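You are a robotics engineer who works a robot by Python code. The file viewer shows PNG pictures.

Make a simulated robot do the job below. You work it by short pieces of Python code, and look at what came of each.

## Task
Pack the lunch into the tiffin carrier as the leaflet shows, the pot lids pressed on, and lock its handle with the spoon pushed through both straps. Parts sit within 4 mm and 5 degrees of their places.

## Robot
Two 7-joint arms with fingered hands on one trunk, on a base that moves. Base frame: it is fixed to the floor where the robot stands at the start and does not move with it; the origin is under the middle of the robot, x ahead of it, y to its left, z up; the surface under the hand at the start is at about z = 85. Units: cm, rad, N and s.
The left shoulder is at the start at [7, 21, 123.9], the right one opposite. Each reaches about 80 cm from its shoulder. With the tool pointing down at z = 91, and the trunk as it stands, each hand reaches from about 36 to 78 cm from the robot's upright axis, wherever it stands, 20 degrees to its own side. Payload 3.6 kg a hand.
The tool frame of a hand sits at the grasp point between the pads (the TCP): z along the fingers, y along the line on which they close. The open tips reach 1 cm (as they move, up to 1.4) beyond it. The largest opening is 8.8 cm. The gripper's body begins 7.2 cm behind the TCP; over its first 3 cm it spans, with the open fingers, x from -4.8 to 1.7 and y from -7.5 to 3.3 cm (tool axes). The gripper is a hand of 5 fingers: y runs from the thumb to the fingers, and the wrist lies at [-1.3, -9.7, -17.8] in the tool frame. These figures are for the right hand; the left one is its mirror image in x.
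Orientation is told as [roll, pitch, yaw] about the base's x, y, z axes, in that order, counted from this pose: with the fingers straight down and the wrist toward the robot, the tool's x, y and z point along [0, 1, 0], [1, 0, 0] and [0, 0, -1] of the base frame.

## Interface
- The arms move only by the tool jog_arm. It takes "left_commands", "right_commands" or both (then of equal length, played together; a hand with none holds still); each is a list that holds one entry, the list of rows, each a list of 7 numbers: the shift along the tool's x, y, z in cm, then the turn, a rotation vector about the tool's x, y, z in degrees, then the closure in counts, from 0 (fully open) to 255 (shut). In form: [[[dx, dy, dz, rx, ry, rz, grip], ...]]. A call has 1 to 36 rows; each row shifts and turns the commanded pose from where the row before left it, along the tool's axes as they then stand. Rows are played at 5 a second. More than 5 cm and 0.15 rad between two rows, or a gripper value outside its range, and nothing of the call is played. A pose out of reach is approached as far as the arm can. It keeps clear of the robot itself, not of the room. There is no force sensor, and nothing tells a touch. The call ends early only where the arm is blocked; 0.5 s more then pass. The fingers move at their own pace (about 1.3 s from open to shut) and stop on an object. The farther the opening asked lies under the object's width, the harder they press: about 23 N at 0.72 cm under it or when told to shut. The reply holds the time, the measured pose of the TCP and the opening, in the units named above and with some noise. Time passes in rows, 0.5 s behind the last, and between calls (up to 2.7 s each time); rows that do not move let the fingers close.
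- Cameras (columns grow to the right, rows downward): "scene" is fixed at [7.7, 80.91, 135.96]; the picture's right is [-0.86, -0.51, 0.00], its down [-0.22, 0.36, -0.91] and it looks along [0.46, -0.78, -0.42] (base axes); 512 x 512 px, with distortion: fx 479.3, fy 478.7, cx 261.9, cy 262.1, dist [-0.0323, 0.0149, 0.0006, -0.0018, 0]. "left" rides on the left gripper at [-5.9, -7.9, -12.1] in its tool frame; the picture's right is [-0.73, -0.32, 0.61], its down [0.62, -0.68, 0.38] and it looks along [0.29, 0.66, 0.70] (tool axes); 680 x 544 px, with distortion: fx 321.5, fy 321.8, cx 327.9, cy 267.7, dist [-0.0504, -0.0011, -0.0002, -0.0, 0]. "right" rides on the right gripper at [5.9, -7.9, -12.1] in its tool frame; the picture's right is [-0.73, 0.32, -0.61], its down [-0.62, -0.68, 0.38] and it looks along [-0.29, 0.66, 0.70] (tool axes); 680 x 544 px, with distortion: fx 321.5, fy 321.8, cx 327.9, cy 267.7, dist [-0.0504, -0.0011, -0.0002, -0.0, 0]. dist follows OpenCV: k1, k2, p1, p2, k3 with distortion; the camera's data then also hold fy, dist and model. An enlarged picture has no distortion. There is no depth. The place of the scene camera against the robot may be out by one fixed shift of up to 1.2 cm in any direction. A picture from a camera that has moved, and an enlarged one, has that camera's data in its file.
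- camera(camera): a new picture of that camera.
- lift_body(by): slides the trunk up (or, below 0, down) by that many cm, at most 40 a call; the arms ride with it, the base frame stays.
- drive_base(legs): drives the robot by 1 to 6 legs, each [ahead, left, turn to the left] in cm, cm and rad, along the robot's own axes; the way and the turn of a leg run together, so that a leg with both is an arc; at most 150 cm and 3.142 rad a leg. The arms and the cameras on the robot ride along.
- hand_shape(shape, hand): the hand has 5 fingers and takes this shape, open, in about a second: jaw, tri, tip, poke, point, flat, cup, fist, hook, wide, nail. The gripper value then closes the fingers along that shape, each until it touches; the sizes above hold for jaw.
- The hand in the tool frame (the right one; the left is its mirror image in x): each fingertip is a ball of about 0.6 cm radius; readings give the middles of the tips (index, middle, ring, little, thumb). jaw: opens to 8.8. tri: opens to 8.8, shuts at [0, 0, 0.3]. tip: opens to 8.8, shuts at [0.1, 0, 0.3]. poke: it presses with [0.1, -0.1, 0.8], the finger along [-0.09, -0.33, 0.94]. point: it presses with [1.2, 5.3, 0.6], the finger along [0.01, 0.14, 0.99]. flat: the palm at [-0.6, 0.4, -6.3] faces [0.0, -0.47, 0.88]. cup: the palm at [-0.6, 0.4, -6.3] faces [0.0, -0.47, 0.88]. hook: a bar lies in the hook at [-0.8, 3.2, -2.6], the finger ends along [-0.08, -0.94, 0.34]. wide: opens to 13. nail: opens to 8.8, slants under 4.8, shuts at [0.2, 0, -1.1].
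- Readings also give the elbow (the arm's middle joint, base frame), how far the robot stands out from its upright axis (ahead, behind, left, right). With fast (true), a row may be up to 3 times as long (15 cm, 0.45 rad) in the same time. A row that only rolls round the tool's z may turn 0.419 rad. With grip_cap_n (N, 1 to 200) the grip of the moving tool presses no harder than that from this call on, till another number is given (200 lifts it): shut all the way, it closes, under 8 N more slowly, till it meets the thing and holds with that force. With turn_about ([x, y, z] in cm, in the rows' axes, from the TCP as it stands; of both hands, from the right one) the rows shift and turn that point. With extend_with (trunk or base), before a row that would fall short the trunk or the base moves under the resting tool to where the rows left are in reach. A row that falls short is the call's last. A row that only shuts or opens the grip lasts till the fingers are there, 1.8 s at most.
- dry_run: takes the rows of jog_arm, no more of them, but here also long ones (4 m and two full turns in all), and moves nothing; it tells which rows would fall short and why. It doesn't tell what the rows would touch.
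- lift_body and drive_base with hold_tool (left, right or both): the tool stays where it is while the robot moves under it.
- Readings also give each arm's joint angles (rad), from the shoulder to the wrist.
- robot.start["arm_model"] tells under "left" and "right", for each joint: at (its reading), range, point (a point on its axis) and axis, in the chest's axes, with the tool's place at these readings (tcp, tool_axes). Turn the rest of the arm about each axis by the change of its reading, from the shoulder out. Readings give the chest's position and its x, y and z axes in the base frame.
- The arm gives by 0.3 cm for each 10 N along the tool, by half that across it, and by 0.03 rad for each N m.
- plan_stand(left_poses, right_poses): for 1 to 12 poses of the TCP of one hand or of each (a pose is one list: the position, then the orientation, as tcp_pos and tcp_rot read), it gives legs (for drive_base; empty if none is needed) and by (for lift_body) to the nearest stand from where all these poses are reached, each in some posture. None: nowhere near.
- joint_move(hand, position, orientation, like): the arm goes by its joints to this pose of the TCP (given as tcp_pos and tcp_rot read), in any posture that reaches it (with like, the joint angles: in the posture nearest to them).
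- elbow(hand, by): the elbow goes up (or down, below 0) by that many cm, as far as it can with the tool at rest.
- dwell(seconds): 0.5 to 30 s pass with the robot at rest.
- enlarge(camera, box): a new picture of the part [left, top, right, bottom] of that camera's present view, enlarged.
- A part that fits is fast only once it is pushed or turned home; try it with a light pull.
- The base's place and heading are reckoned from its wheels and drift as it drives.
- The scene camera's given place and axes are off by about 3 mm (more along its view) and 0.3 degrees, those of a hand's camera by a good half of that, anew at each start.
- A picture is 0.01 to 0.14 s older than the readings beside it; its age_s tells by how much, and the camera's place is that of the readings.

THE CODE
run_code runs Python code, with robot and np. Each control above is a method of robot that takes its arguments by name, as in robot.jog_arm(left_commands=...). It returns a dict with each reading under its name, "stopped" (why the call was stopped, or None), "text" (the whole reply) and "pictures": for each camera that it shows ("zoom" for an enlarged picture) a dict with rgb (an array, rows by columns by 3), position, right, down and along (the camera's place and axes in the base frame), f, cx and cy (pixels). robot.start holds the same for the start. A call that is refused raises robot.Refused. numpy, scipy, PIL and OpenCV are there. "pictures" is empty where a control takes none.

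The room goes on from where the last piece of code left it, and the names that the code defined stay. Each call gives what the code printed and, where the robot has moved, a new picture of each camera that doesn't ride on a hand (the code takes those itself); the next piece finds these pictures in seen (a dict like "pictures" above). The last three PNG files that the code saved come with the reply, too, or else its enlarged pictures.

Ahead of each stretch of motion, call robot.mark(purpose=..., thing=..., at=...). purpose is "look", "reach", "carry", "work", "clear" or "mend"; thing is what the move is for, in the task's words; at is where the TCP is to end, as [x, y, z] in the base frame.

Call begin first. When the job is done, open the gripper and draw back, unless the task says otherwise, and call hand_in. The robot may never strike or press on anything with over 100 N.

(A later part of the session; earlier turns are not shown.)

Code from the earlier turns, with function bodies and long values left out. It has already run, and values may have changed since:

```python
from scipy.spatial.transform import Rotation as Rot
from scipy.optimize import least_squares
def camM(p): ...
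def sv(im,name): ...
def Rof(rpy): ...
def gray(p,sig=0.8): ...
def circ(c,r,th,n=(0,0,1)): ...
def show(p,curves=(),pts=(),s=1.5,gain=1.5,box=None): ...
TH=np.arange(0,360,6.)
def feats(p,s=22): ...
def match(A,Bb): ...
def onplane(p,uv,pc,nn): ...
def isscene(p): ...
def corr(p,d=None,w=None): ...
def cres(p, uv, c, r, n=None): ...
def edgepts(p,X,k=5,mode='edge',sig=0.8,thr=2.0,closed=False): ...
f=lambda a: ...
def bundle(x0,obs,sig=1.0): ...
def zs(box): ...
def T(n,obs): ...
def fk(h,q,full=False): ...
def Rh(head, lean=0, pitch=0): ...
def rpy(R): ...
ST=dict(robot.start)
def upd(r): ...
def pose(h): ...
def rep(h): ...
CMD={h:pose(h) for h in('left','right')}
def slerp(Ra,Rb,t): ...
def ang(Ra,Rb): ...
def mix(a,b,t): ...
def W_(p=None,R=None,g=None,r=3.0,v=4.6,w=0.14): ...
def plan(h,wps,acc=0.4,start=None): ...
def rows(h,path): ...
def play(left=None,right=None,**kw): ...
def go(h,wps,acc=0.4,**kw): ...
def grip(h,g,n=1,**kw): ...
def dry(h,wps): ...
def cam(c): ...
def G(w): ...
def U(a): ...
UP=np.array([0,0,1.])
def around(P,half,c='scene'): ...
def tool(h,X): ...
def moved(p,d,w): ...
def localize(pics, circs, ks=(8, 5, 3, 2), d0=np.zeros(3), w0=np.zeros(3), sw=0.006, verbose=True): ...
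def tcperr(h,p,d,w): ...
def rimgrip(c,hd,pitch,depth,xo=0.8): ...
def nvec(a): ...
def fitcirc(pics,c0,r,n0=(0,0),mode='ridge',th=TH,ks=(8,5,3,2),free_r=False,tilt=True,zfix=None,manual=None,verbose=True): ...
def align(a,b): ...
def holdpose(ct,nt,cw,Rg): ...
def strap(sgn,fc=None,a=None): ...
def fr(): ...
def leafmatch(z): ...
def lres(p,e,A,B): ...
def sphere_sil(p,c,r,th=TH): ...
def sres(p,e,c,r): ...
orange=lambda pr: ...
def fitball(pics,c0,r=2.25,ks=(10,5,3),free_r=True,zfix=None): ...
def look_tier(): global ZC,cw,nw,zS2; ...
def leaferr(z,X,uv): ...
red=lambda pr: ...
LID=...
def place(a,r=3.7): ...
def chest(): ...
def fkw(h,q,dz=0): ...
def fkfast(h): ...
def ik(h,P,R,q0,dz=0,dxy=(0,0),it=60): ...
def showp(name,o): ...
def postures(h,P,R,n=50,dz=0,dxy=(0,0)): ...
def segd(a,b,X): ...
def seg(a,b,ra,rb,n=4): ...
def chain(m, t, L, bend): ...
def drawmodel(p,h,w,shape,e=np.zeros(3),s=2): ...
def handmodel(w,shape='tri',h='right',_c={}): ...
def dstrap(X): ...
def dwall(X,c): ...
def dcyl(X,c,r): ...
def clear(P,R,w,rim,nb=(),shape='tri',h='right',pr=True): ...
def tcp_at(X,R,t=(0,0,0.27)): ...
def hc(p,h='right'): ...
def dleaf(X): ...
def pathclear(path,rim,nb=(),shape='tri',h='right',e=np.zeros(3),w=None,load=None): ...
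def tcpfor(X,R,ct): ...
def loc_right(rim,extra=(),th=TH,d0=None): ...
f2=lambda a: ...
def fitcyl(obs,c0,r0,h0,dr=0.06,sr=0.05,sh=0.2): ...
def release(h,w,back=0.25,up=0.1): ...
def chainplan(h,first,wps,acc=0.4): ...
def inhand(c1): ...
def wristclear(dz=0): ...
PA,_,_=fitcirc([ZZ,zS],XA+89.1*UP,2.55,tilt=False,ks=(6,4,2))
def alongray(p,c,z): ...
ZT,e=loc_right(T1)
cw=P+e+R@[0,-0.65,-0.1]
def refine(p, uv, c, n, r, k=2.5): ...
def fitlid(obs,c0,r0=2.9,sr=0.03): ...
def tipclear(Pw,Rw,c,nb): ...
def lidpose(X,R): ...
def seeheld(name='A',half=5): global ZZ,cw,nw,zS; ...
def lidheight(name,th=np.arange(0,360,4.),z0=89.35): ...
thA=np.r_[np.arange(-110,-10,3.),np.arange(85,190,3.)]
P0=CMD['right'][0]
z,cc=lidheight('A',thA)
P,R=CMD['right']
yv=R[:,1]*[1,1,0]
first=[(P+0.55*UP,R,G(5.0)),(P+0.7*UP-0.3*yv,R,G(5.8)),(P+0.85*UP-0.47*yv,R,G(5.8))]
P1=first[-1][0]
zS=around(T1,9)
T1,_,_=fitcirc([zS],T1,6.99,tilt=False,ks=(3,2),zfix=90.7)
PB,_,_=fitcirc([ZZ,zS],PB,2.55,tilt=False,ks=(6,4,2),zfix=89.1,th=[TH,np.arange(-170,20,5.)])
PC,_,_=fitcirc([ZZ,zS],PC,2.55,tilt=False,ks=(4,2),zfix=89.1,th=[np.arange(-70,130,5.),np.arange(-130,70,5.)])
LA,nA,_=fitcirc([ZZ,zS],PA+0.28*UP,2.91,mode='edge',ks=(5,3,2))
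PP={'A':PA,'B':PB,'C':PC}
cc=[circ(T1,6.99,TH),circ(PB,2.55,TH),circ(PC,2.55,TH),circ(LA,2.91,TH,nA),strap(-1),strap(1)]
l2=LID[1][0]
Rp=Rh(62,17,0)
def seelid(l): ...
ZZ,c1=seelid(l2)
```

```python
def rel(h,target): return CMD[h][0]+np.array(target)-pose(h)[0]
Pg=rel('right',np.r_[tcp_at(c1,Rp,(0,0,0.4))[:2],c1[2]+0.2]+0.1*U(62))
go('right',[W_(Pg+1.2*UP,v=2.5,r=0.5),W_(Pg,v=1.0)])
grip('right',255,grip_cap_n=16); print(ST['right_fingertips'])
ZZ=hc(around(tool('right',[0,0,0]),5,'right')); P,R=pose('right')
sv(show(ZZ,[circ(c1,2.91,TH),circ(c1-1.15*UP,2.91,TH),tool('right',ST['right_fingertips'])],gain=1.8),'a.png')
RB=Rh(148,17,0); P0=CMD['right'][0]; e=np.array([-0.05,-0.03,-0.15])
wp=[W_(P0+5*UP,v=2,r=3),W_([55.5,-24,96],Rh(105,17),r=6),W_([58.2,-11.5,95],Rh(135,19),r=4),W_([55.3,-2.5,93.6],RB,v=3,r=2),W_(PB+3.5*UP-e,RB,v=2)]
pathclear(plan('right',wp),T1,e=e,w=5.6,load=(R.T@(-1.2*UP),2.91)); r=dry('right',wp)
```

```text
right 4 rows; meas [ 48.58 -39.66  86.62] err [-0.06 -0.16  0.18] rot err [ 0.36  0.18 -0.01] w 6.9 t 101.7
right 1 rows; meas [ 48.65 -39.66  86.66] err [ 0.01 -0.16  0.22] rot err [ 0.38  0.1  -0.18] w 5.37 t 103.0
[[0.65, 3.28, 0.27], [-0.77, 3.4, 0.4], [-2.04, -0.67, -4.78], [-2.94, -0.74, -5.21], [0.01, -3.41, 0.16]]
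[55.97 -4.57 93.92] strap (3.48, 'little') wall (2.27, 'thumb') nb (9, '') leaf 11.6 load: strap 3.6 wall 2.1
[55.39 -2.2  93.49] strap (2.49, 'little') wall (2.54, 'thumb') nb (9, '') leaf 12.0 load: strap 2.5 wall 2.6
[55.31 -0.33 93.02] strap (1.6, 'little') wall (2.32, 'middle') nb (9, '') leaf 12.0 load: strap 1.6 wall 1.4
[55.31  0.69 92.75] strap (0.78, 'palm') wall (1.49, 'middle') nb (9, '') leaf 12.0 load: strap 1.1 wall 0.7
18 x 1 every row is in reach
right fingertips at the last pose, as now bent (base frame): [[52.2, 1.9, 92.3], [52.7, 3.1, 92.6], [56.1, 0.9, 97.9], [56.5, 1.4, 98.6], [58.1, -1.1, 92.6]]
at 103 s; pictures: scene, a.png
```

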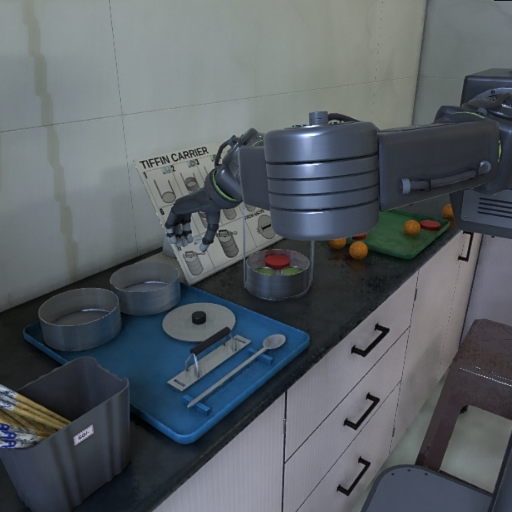

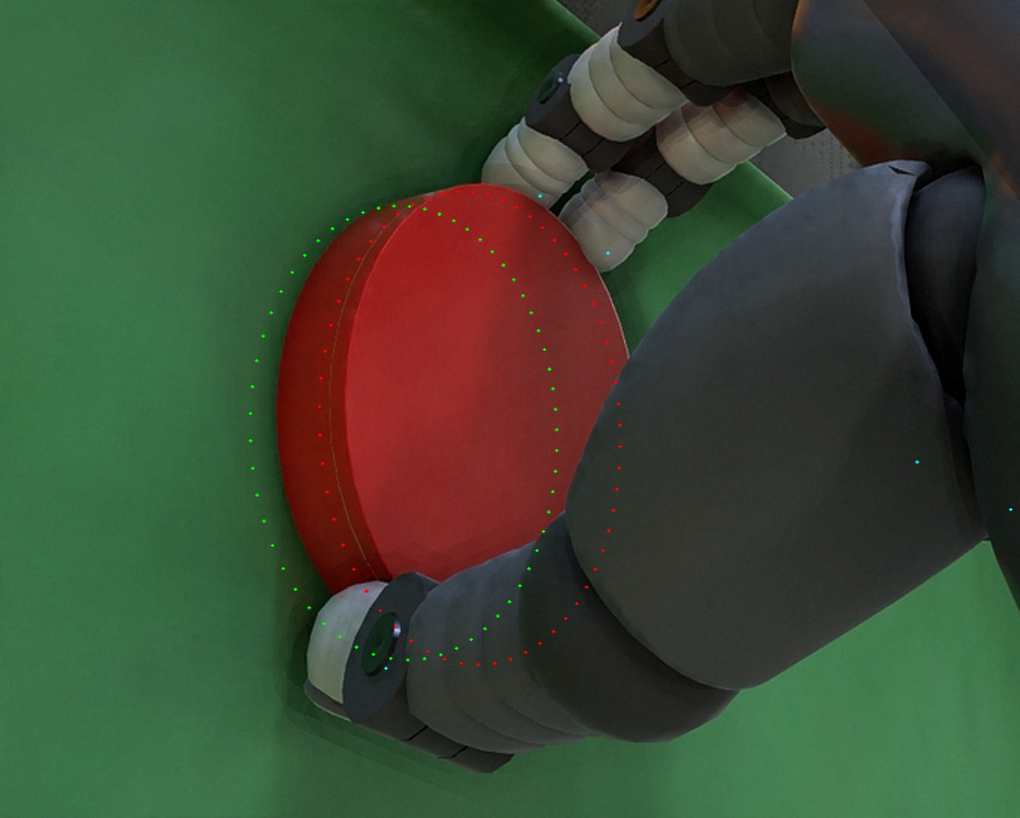

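```python
robot.mark(purpose='carry',thing='second pot lid',at=list(PB))
wp[-1]=W_(PB+3.8*UP-e-0.3*U(63),RB,v=2)
go('right',wp); rep('right'); print(ST['right_fingertips'])
def heldview(name):
    global ZT,e,ZZ,zS,cw,P,R
    ZT,e=loc_right(T1); P,R=pose('right'); cw=P+e+R@[0,-0.1,0]
    z=hc(around(tool('right',[0,0,1]),6,'right')); ZZ=moved(z,ZT['position']-z['position'],Rot.from_matrix(camM(ZT).T@camM(z)).as_rotvec())
    zS=around(cw-1.5*UP,5)
    cc=[circ(cw,2.91,TH),circ(cw-1.15*UP,2.91,TH),circ(PP[name],2.55,TH)]
    sv(show(ZZ,cc,gain=1.8),'a.png'); sv(show(zS,cc,s=2),'b.png')
heldview('B')
```

```text
right 18 rows; meas [54.94  0.35 92.98] err [-0.24 -0.08 -0.07] rot err [-0.2   0.19 -0.18] w 4.49 t 107.1
right pos [54.94  0.35 92.98] rpy [-16.73  -0.06 147.82] w 4.49 q [ 1.28  0.22 -1.55  1.21  2.01 -1.23 -1.85] elb [ 42.93 -30.79 115.42] t 107.1
[[0.82, 3.02, 0.42], [-0.83, 2.93, 0.33], [-2.15, -0.49, -5.5], [-3.16, -0.49, -5.91], [0.04, -3.06, 0.29]]
cam shift [ 0.02  0.01 -0.25] turn deg [ 0.2   0.17 -0.  ] n 54 med 0.3977121404778833
tcp err [-0.01  0.05 -0.21]
at 107 s; pictures: scene, a.png, b.png
```

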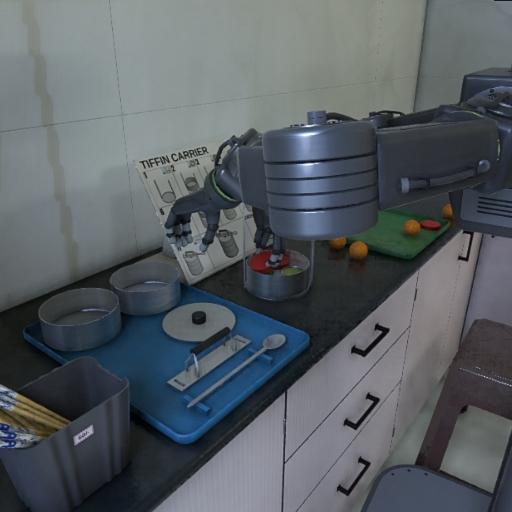

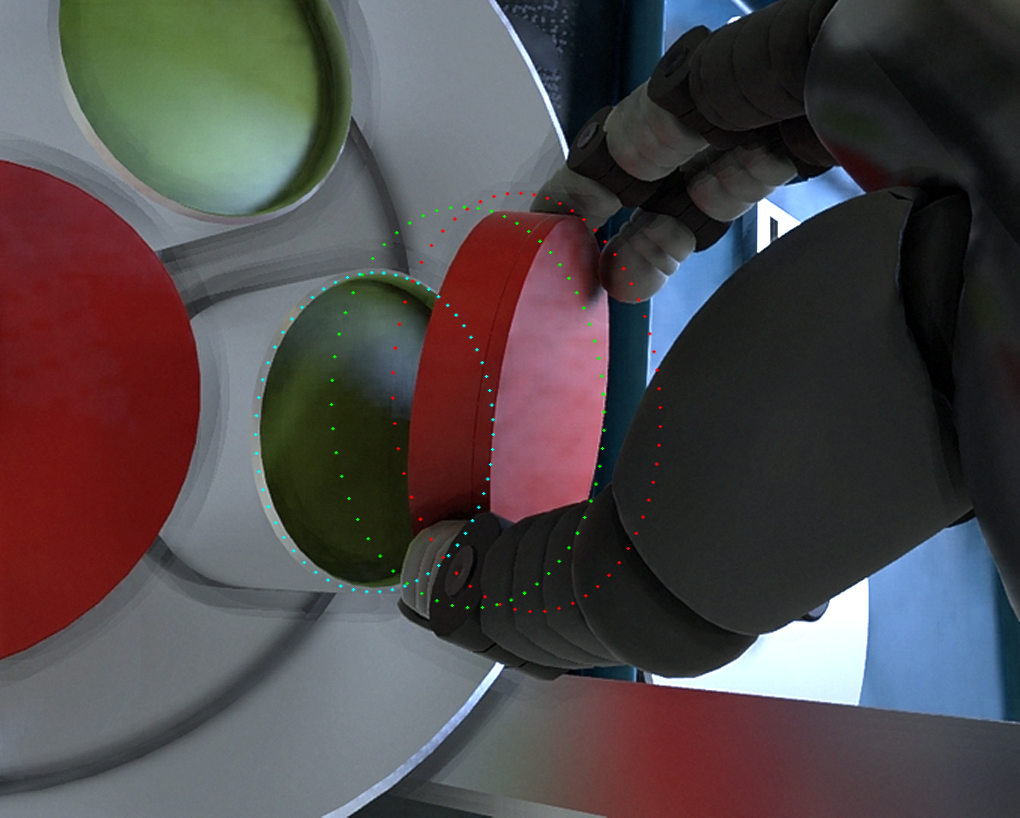

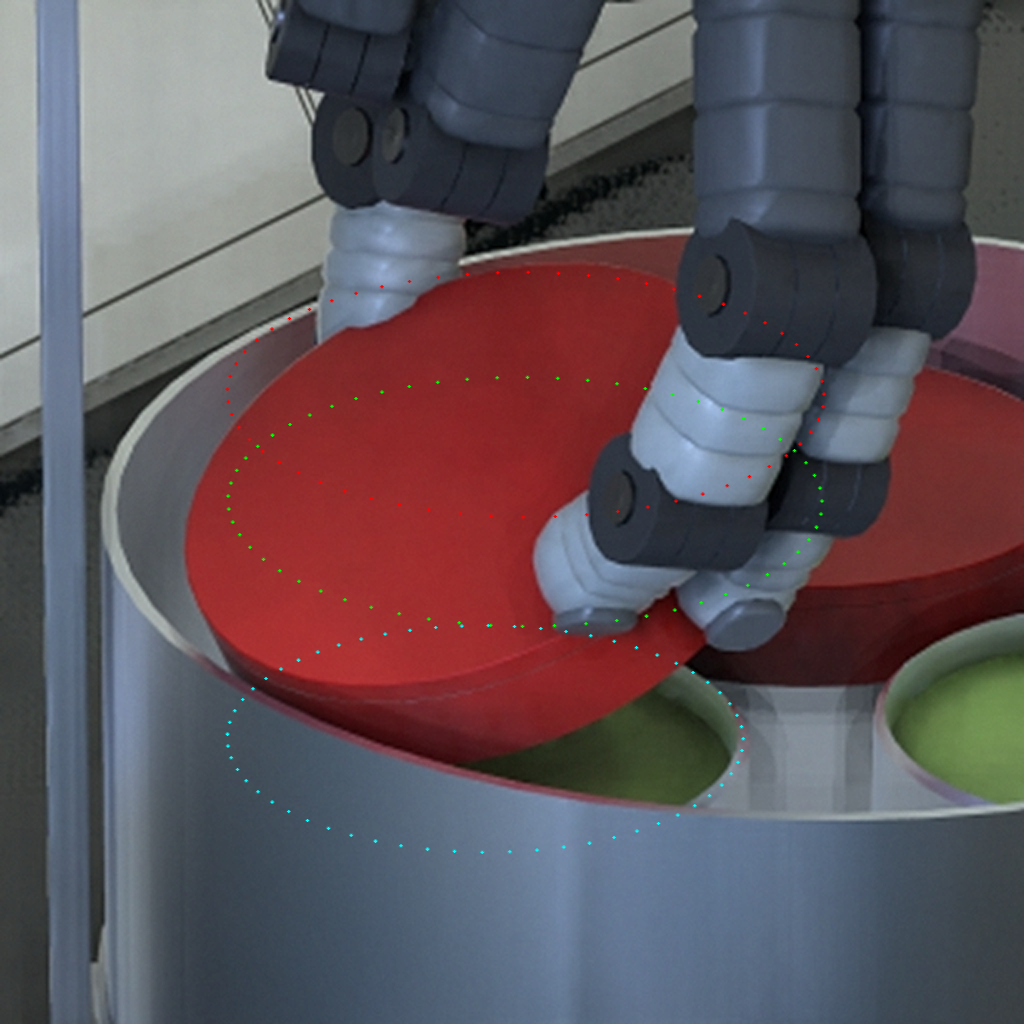

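```python
def fitcyl(obs,c0,r0,h0,dr=0.06,sr=0.05,sh=0.2,n0=(0,0)):
    def F(x):
        n=nvec(x[3:5]); o=[[(x[5]-r0)/sr,(x[6]-h0)/sh],x[3:5]/1.0]
        for p,t,b in obs:
            if t is not None: o.append(cres(p,t,x[:3],x[5],n))
            if b is not None: o.append(cres(p,b,x[:3]-x[6]*n,x[5]+dr,n))
        return np.concatenate(o)
    s=least_squares(F,np.r_[c0,n0,r0,h0]); x=s.x; print('cyl',x[:3],'tilt',np.degrees(np.arctan(x[3:5])),'r,h',x[5:],'res',np.abs(s.fun).mean()); return x[:3],nvec(x[3:5]),x[5],x[6]
def fitlid(obs,c0,r0=2.91,sr=0.02,n0=(0,0)):
    c,n,r,h=fitcyl(obs,c0,r0,1.15,dr=0,sr=sr,sh=0.05,n0=n0)
    obs=[(p,None if t is None else refine(p,t,c,n,r),None if b is None else refine(p,b,c-h*n,n,r)) for p,t,b in obs]
    return fitcyl(obs,c,r0,1.15,dr=0,sr=sr,sh=0.05,n0=n[:2]/n[2])
c2,n2,rl,hl=fitlid([(ZZ,f([(575,216),(545,240),(515,310),(497,390),(491,480),(600,260),(608,340),(603,430),(592,498)]),f([(490,216),(455,260),(425,340),(410,430),(410,520)])),(zS,f2([(680,287),(620,269),(540,264),(450,280),(320,342),(240,415),(195,490),(187,560),(215,630),(280,672),(370,685),(470,673),(555,643)]),f2([(500,756),(580,730),(650,690),(700,650)]))],cw-0.5*UP,n0=0.45*U(70)[:2])
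ctl=R.T@(c2-P-e); ntl=R.T@n2; print(ctl,ntl)
cc=[circ(c2,rl,TH,n2),circ(c2-hl*n2,rl,TH,n2),circ(PB,2.55,TH)]
sv(show(ZZ,cc,gain=1.8),'a.png'); sv(show(zS,cc,s=2),'b.png')
print('lowest',circ(c2-hl*n2,rl,TH,n2)[:,2].min(),'wall',dwall(np.vstack(cc[:2]),T1).min())
for h in (140,148,156):
    Pw,Rw=holdpose(ctl,ntl,PB+0.3*UP,Rh(h,17,0)); print(h,np.degrees(rpy(Rw)),Pw,clear(Pw,Rw,4.9,T1,[(LA,2.91),(PC,2.62)]))
```

```text
cyl [55.12  1.29 92.26] tilt [ 8.85 23.91] r,h [2.91 1.13] res 0.4898700661474642
cyl [55.12  1.29 92.26] tilt [ 9.13 23.73] r,h [2.92 1.12] res 0.5411557741470675
[-0.67  0.31  0.74] [-0.66  0.09 -0.75]
lowest 90.00689914548633 wall 0.3247569677016884
140 [-41.32  -5.14 141.11] [54.89 -0.31 89.48] {'strap': (3.1, 'thumb'), 'wall': (1.21, 'middle'), 'nb': (0.01, 'thumb')}
148 [-41.32  -5.14 149.11] [55.03 -0.35 89.48] {'strap': (2.62, 'thumb'), 'wall': (1.6, 'middle'), 'nb': (0.35, 'thumb')}
156 [-41.32  -5.14 157.11] [55.17 -0.37 89.48] {'strap': (2.15, 'thumb'), 'wall': (1.27, 'thumb'), 'nb': (0.54, 'index')}
at 107 s; pictures: a.png, b.png
```

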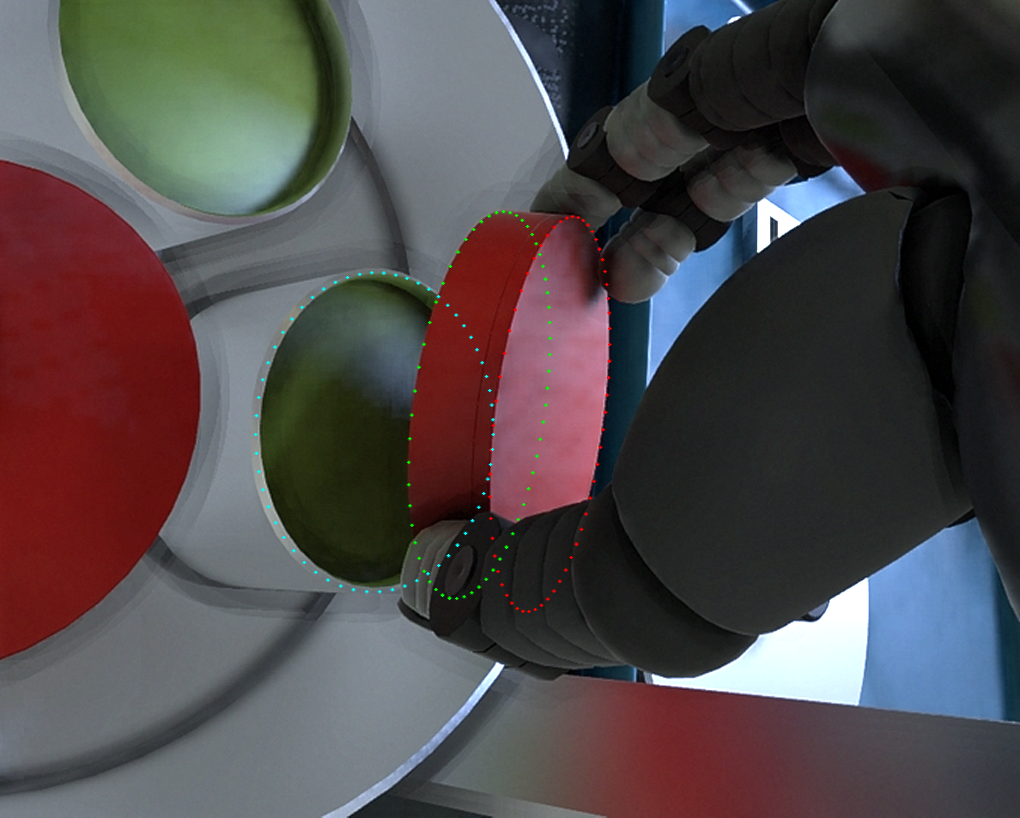

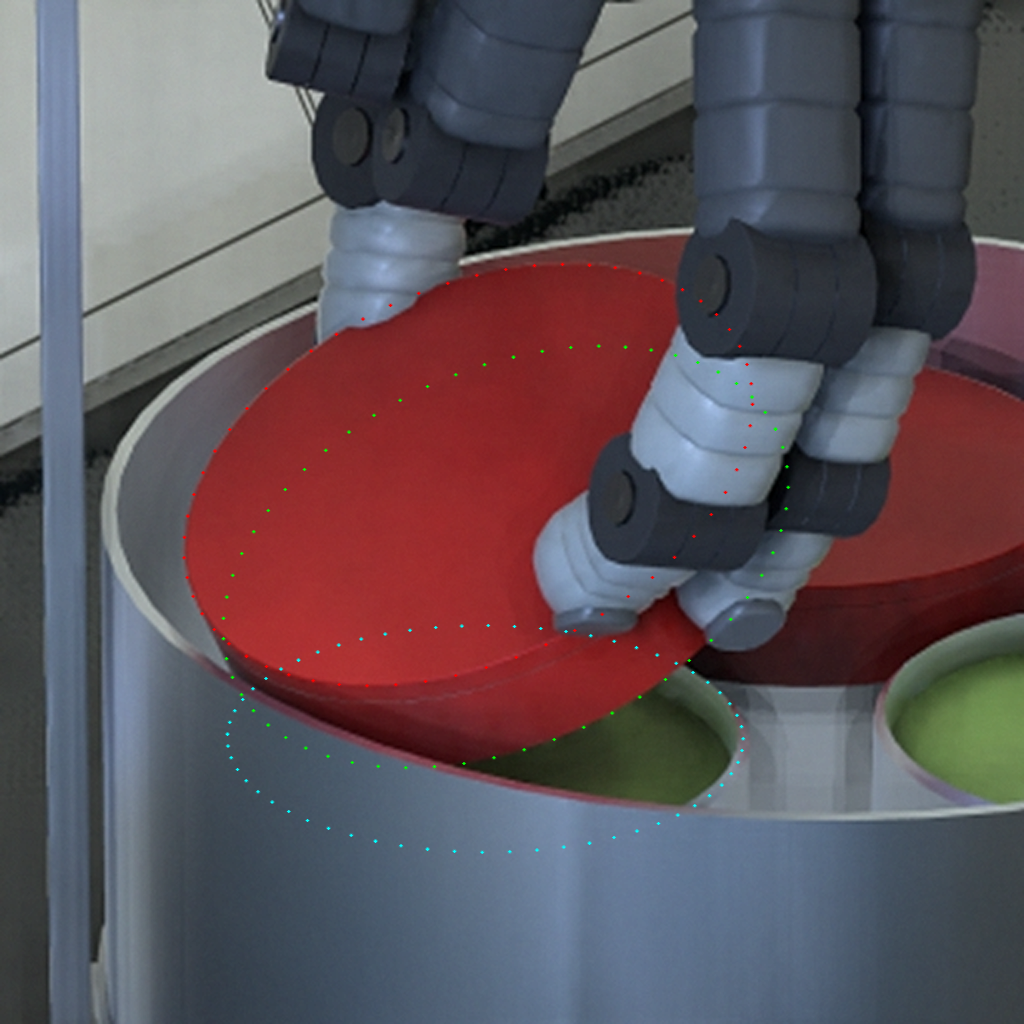

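```python
robot.mark(purpose='mend',thing='second pot lid (level it in the grip)',at=list(PB+2*UP))
R_c=CMD['right'][1]; dR=R_c@R.T   # commanded vs measured orientation
Pw,Rw=holdpose(ctl,ntl,PB+2.0*UP,Rh(151,17,0)); off=CMD['right'][0]-P-e
Rm=slerp(R,Rw,0.5); Pm=(c2+(PB+2.6*UP))/2+0.2*UP-Rm@ctl
wp=[W_(Pm+off,dR@Rm,v=1.5,w=0.09,r=1),W_(Pw+off,dR@Rw,v=1.5,w=0.09)]
r=dry('right',wp)
if 'every row' in r['text']:
    go('right',wp); rep('right'); print(ST['right_fingertips']); heldview('B')
    cw=P+e+R@ctl; nw=R@ntl; cc=[circ(cw,2.91,TH,nw),circ(cw-1.13*nw,2.91,TH,nw),circ(PB,2.55,TH)]; print(cw-1.13*nw-PB)
    sv(show(ZZ,cc,gain=1.8),'a.png'); sv(show(zS,cc,s=2),'b.png')
```

```text
7 x 1 every row is in reach
right fingertips at the last pose, as now bent (base frame): [[52.4, 0.7, 90.9], [53.0, 1.7, 92.0], [55.1, -2.6, 96.9], [55.5, -2.3, 97.9], [58.0, -1.6, 91.0]]
right 7 rows; meas [55.32 -0.31 91.34] err [-0.01  0.02 -0.12] rot err [-0.08 -0.05  0.1 ] w 4.46 t 109.1
right pos [55.32 -0.31 91.34] rpy [-41.54  -4.98 152.41] w 4.46 q [ 1.06  0.39 -1.38  1.29  2.11 -1.09 -2.32] elb [ 39.64 -35.84 110.07] t 109.1
[[0.79, 2.95, 0.37], [-0.78, 3.04, 0.43], [-2.15, -0.49, -5.5], [-3.16, -0.49, -5.91], [-0.01, -2.92, 0.21]]
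cam shift [-0.08 -0.03 -0.29] turn deg [0.26 0.34 0.  ] n 54 med 0.32100943943404514
tcp err [-0.11 -0.01 -0.21]
[0.13 0.04 0.82]
at 109 s; pictures: scene, a.png, b.png
```

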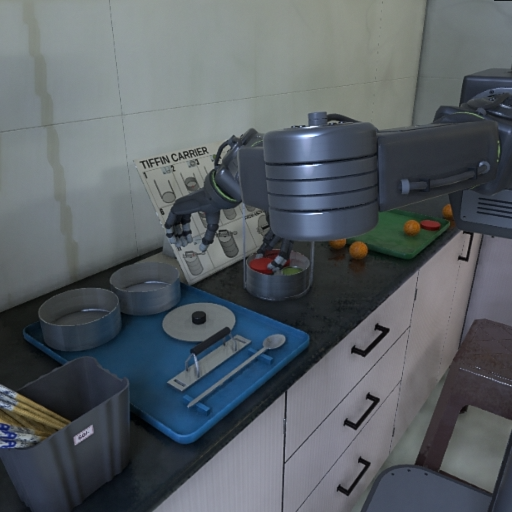

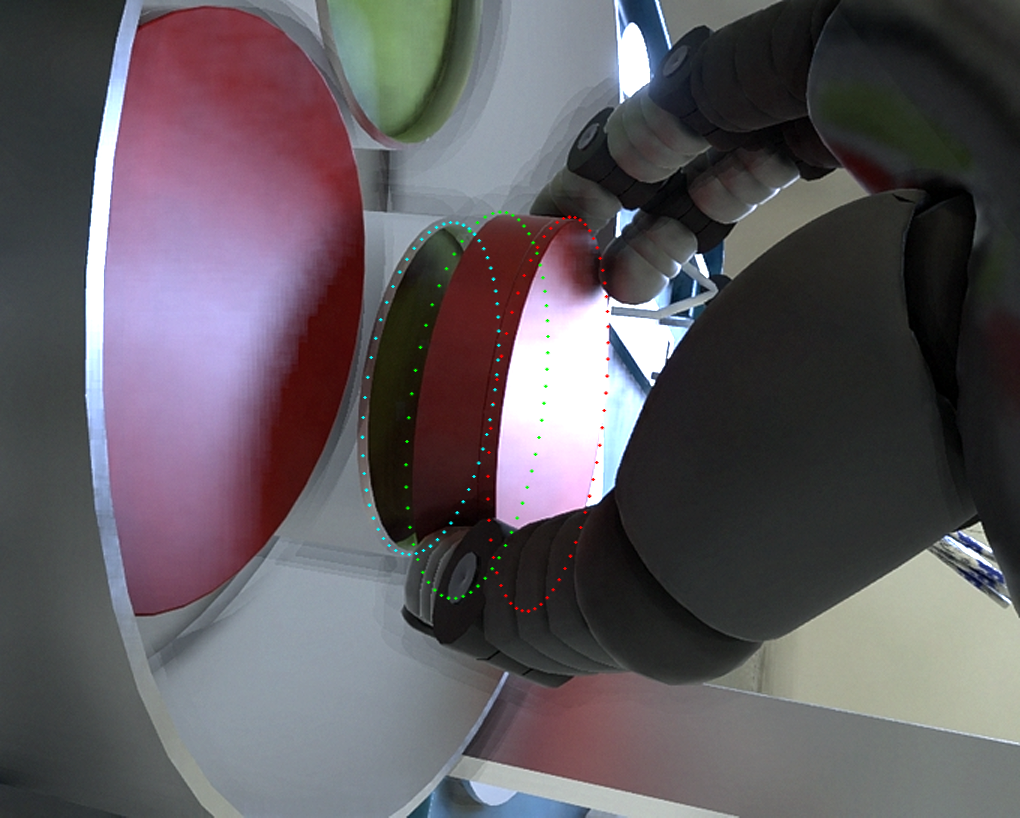

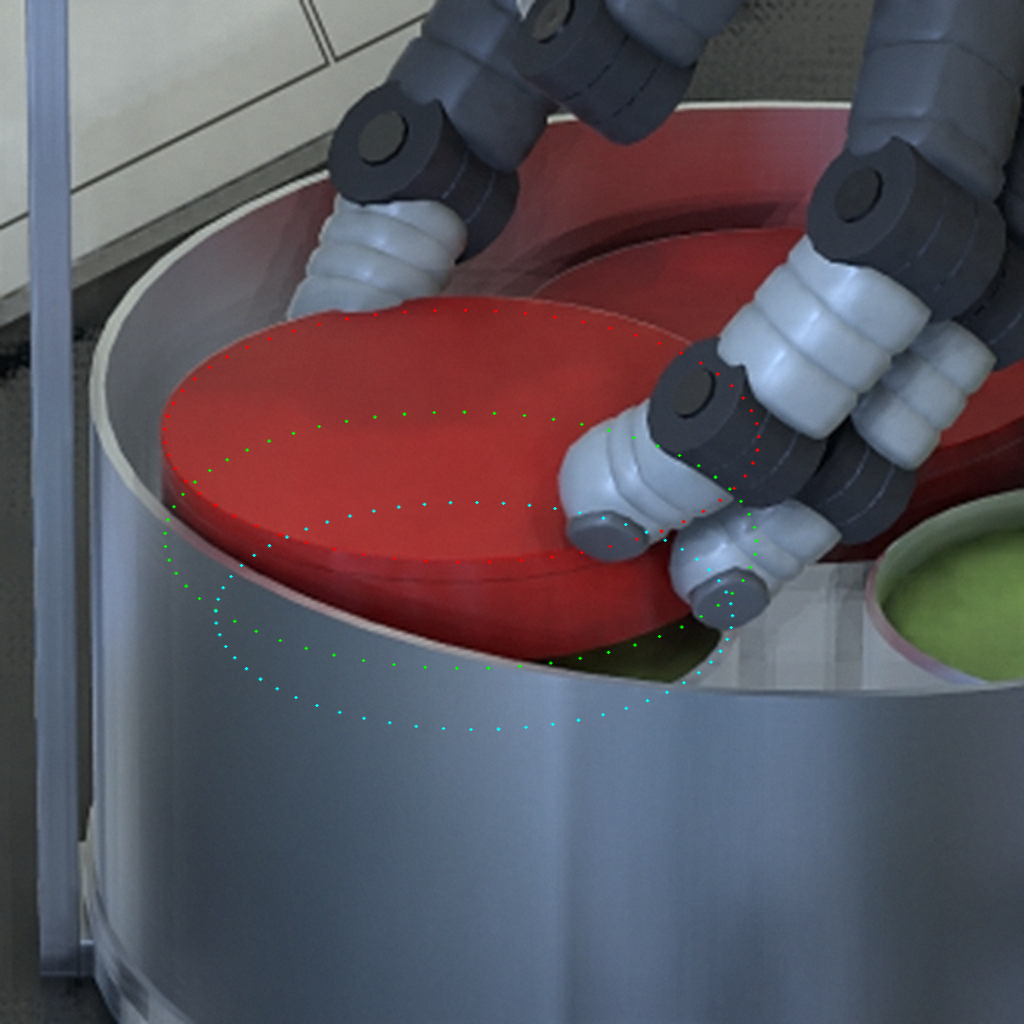

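```python
c2,n2,rl,hl=fitlid([(ZZ,f([(575,219),(545,250),(517,320),(501,400),(497,490),(606,330),(603,420),(592,490)]),f([(490,218),(455,268),(429,345),(415,430),(414,520)])),(zS,f2([(680,337),(600,308),(480,296),(290,320),(210,358),(163,420),(185,485),(260,530),(360,555),(470,561),(560,552)]),f2([(560,656),(620,643),(685,618)]))],cw)
ctl=R.T@(c2-P-e); ntl=R.T@n2; print(ctl,ntl,'bottom-pot',c2-hl*n2-PB)
pb,_,_=fitcirc([ZZ],PB,2.55,tilt=False,ks=(4,2),zfix=89.1,th=np.arange(150,340,4.))
cc=[circ(c2,rl,TH,n2),circ(c2-hl*n2,rl,TH,n2),circ(pb,2.55,TH)]
sv(show(ZZ,cc,gain=1.8),'a.png'); sv(show(zS,cc,s=2),'b.png')
```

```text
cyl [55.43  0.68 91.11] tilt [-0.12  1.46] r,h [2.92 1.13] res 0.5223836407447743
cyl [55.43  0.68 91.12] tilt [0.27 1.5 ] r,h [2.92 1.13] res 0.23568593422280373
[-0.72  0.26  0.68] [-0.68  0.09 -0.73] bottom-pot [ 0.16 -0.02  0.89]
circle [55.24  0.77 89.1 ] tilt deg [ 0. -0.] r 2.550 n [40] med 0.25
at 109 s; pictures: a.png, b.png
```

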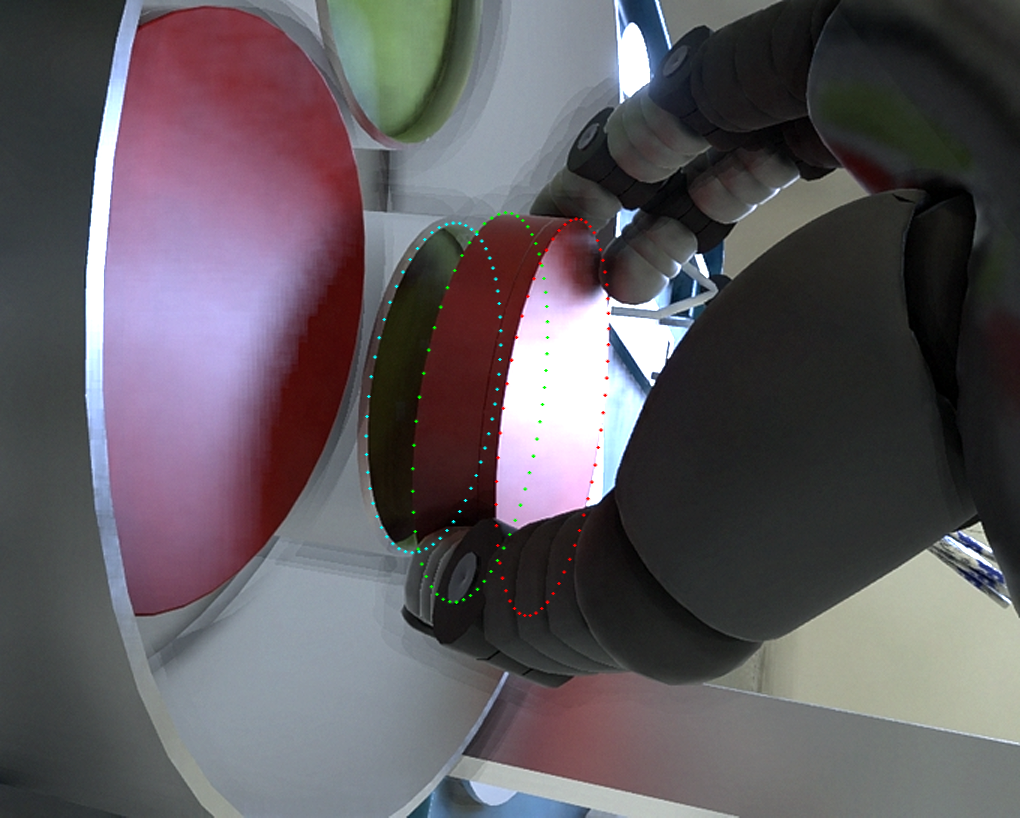

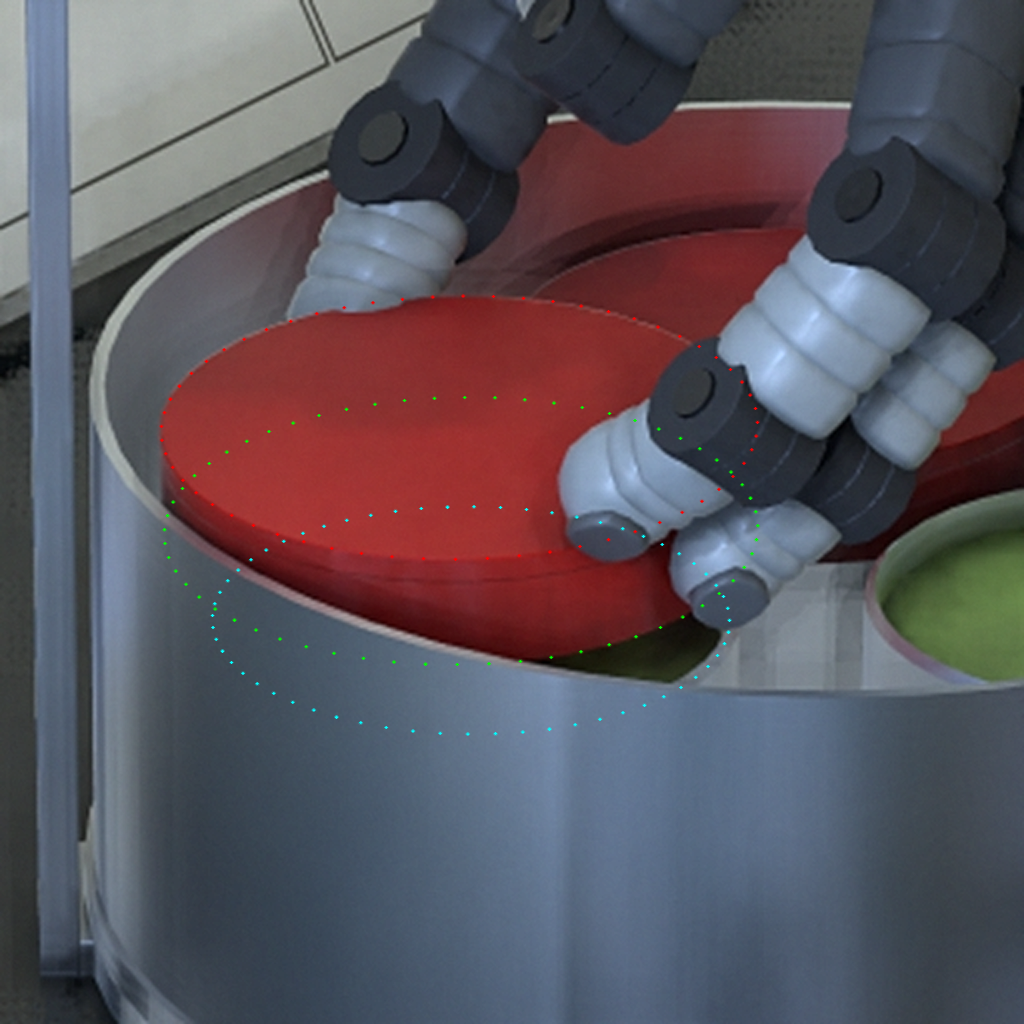

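```python
P0=CMD['right'][0]; dv=np.array([-0.16,0.03,0])
robot.mark(purpose='work',thing='second pot lid (press on)',at=list(P0+dv-2.2*UP))
go('right',[W_(P0+dv-0.5*UP,v=0.5,r=0.1),W_(P0+dv-1.9*UP,v=0.4)]); print(ST['right_fingertips'])
thB=np.r_[np.arange(-150,-60,3.),np.arange(-10,50,3.)]
z,c_=lidheight('B',thB)
ZT,e=loc_right(T1); zz=hc(around(tool('right',[0,0,1]),6,'right')); ZZ=moved(zz,ZT['position']-zz['position'],Rot.from_matrix(camM(ZT).T@camM(zz)).as_rotvec())
cc=[circ(PB+0.3*UP,2.91,TH),circ(PB-0.83*UP,2.91,TH),circ(LA,2.91,TH)]
sv(show(ZZ,cc,gain=1.8),'a.png'); sv(show(z,cc,s=2),'b.png')
```

```text
right 5 rows; meas [55.1  -0.29 89.78] err [-0.07  0.01  0.22] rot err [ 0.07 -0.   -0.02] w 4.47 t 110.6
[[0.73, 2.88, 0.3], [-0.84, 3.02, 0.31], [-2.15, -0.49, -5.5], [-3.16, -0.49, -5.91], [-0.01, -2.92, 0.21]]
B lid top z 89.41 side -0.06 tilt 0.3 41 med 0.34
cam shift [-0.09 -0.08 -0.26] turn deg [0.1  0.24 0.  ] n 47 med 0.5006993442965406
tcp err [-0.11 -0.08 -0.23]
at 111 s; pictures: scene, a.png, b.png
```

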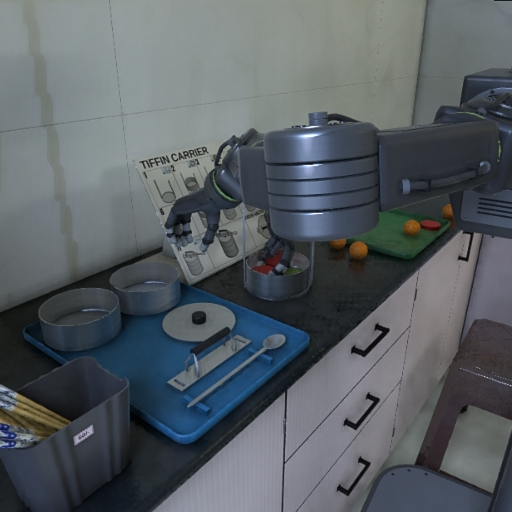

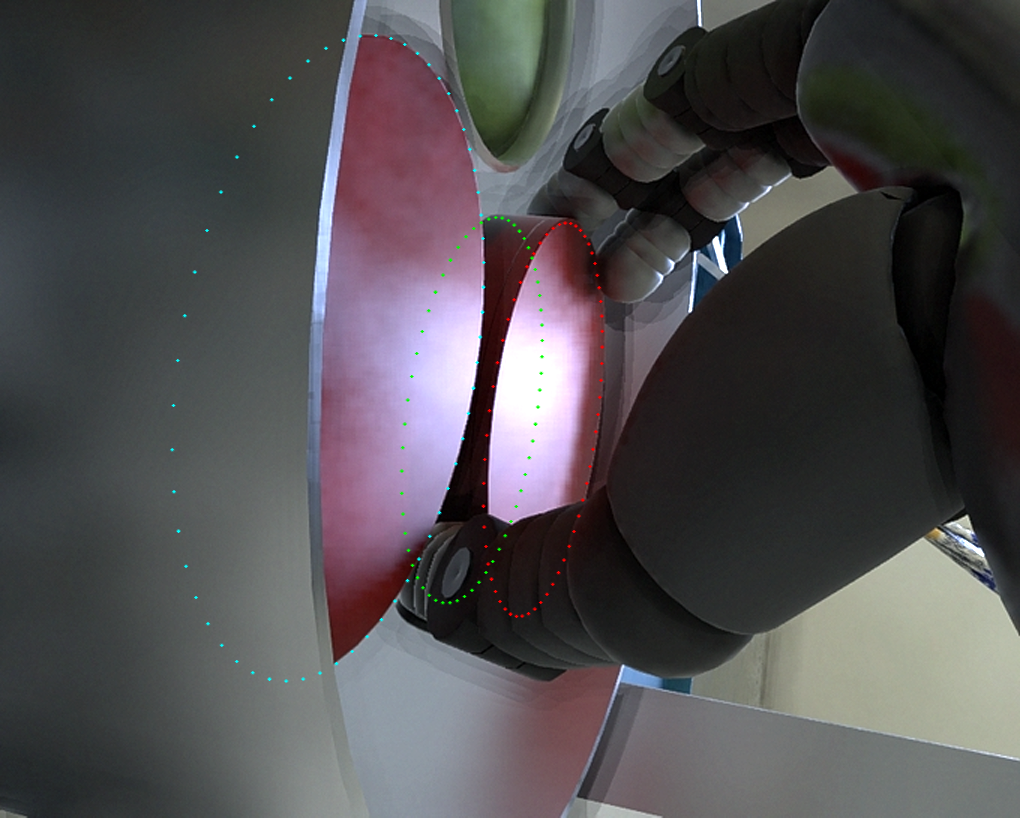

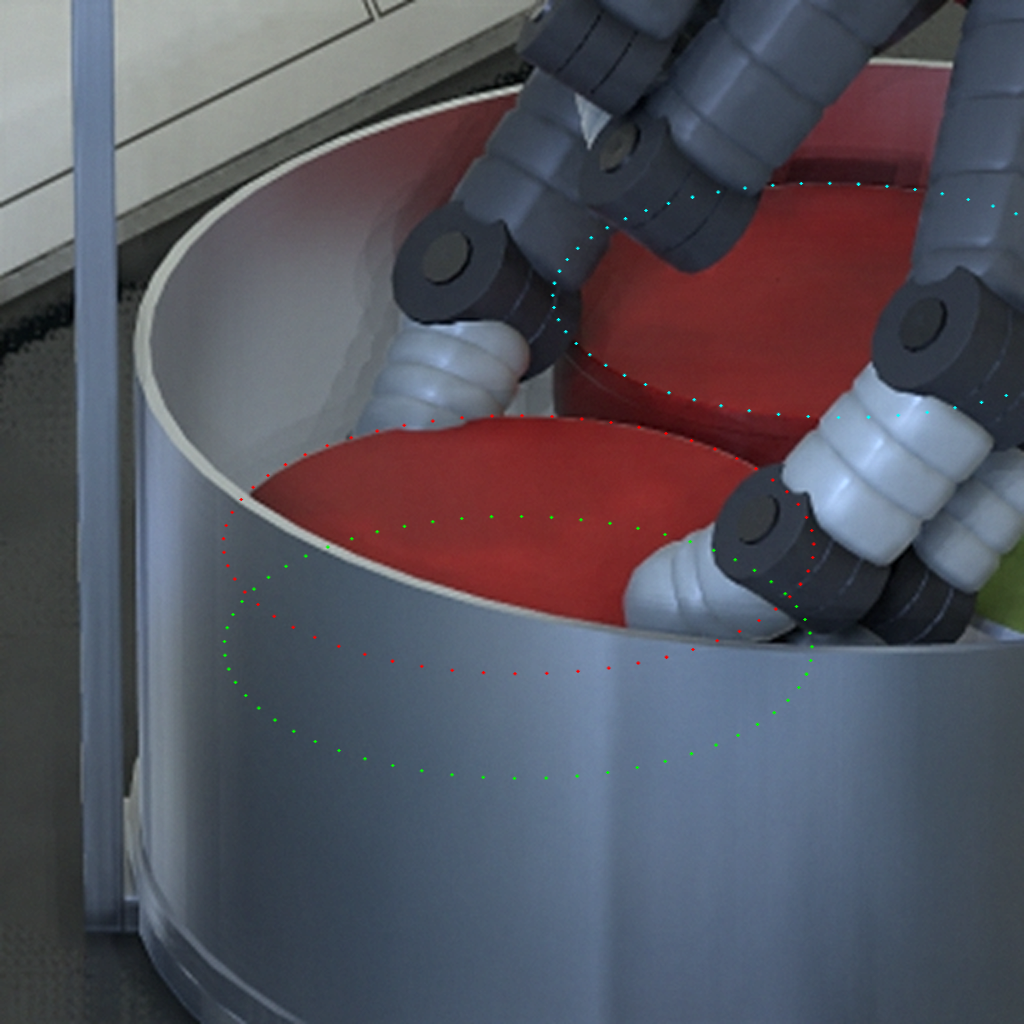

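```python
P0=CMD['right'][0]; Pseat=P0+0.2*UP
go('right',[W_(P0-0.55*UP,v=0.4)]); z,c_=lidheight('B',thB)
go('right',[W_(Pseat+1.2*UP,v=0.6)]); print(ST['right_fingertips'])
ZZ=hc(around(tool('right',[0,0,1]),6,'right')); z=around(PB+0.5*UP,5)
sv(show(ZZ,gain=1.8),'a.png'); sv(show(z,s=2),'b.png')
```

```text
right 2 rows; meas [55.03 -0.36 89.51] err [-0.14 -0.06  0.5 ] rot err [ 0.46  0.12 -0.11] w 4.5 t 111.3
B lid top z 89.38 side -0.02 tilt -0.4 39 med 0.25
right 4 rows; meas [55.09 -0.38 90.94] err [-0.08 -0.08 -0.02] rot err [-0.13  0.1   0.05] w 4.45 t 112.7
[[0.73, 2.97, 0.31], [-0.7, 2.98, 0.28], [-2.15, -0.49, -5.5], [-3.16, -0.49, -5.91], [0.12, -2.96, 0.27]]
at 113 s; pictures: scene, a.png, b.png
```

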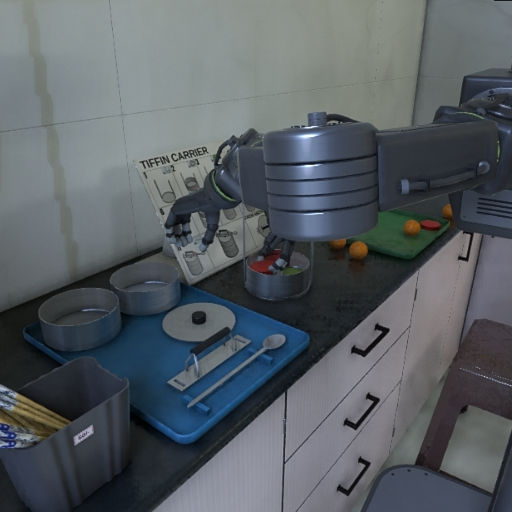

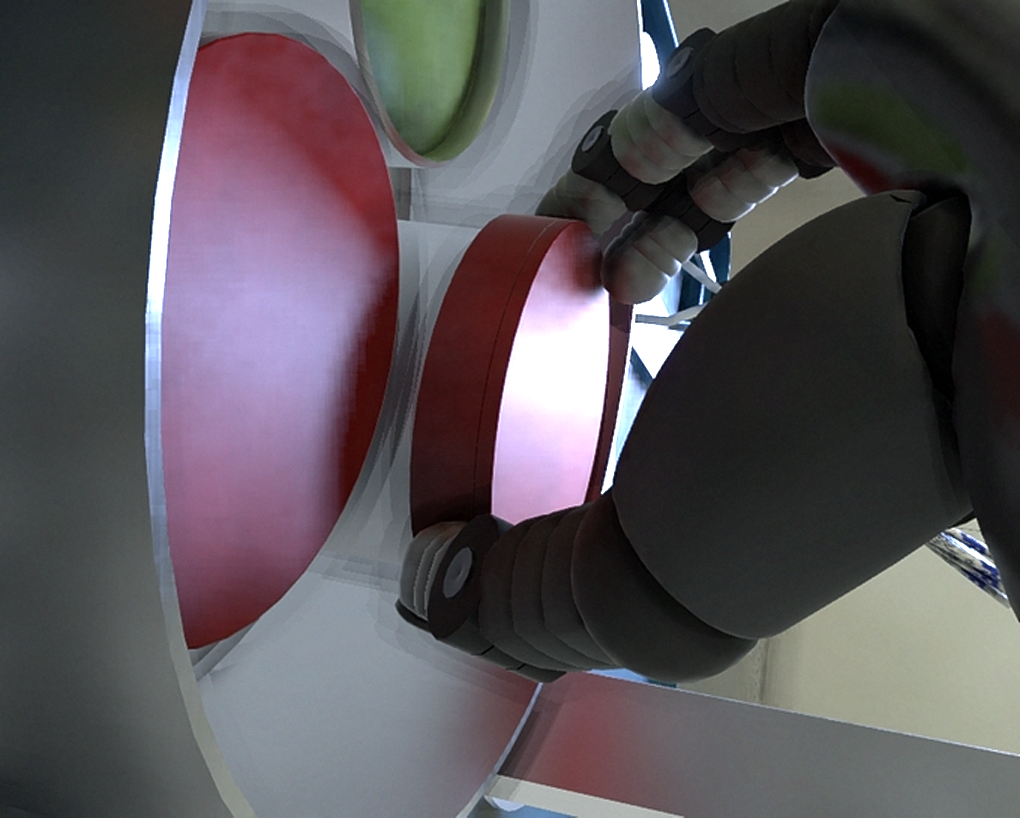

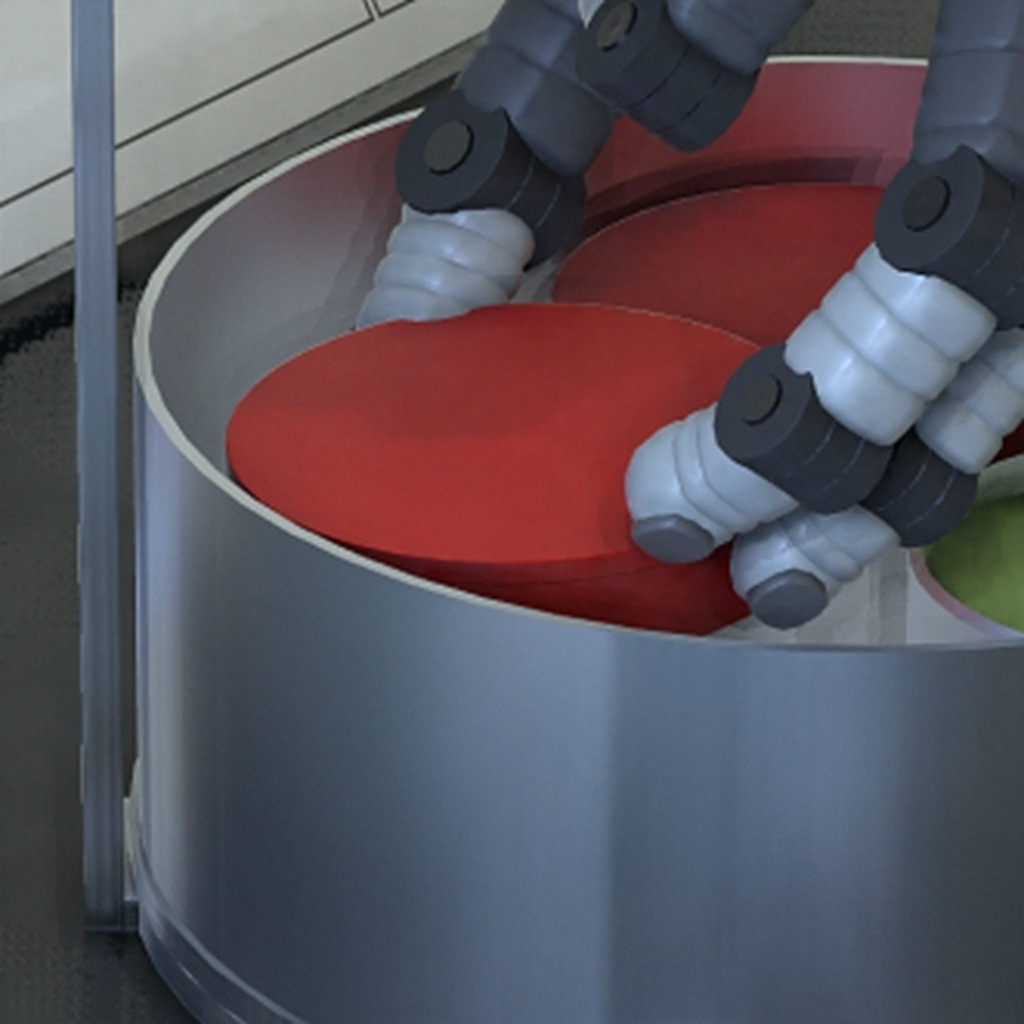

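```python
robot.mark(purpose='clear',thing='second pot lid',at=[58.2,-11.5,96])
R=CMD['right'][1]
first=plan('right',[W_(Pseat-0.1*UP,v=0.7)]); first+=[(Pseat-0.05*UP,R,255),(Pseat,R,G(5.7)),(Pseat+0.1*UP,R,G(5.7)),(Pseat+0.2*UP,R,G(5.7))]
pth=chainplan('right',first,[W_(Pseat+3.6*UP,v=1.5,r=1.5),W_([56.5,-6,95.5],Rh(140,28),v=3)])
play(right=pth)
zS=around(T1,9); T1,_,_=fitcirc([zS],T1,6.99,tilt=False,ks=(3,2),zfix=90.7); ZZ,e=loc_right(T1)
PC,_,_=fitcirc([ZZ,zS],PC,2.55,tilt=False,ks=(4,2),zfix=89.1,th=[TH,np.arange(-130,70,5.)])
LA,nA,_=fitcirc([ZZ,zS],LA,2.91,mode='edge',ks=(5,3,2)); LB,nB,_=fitcirc([ZZ,zS],PB+0.3*UP,2.91,mode='edge',ks=(5,3,2),th=[TH,np.arange(-150,50,5.)]); PP={'A':PA,'B':PB,'C':PC}
cc=[circ(T1,6.99,TH),circ(LB,2.91,TH,nB),circ(PC,2.55,TH),circ(LA,2.91,TH,nA),strap(-1),strap(1)]; sv(show(ZZ,cc),'a.png');  sv(show(zS,cc,s=2),'b.png')
```

```text
right 14 rows; meas [56.3  -6.1  95.52] err [-0.2  -0.1   0.02] rot err [-0.08  0.14  0.09] w 5.7 t 116.6
circle [53.54 -2.72 90.7 ] tilt deg [-0. -0.] r 6.990 n [60] med 0.09
cam shift [-0.02 -0.03 -0.36] turn deg [0.36 0.23 0.  ] n 59 med 0.21186223722342026
tcp err [-0.05  0.02 -0.29]
circle [49.91 -3.03 89.1 ] tilt deg [-0. -0.] r 2.550 n [44, 39] med 0.83
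circle [55.41 -5.93 89.43] tilt deg [-0.13  0.15] r 2.910 n [46, 59] med 0.48
circle [55.21  0.67 89.42] tilt deg [0.08 0.26] r 2.910 n [59, 34] med 0.50
at 117 s; pictures: scene, a.png, b.png
```

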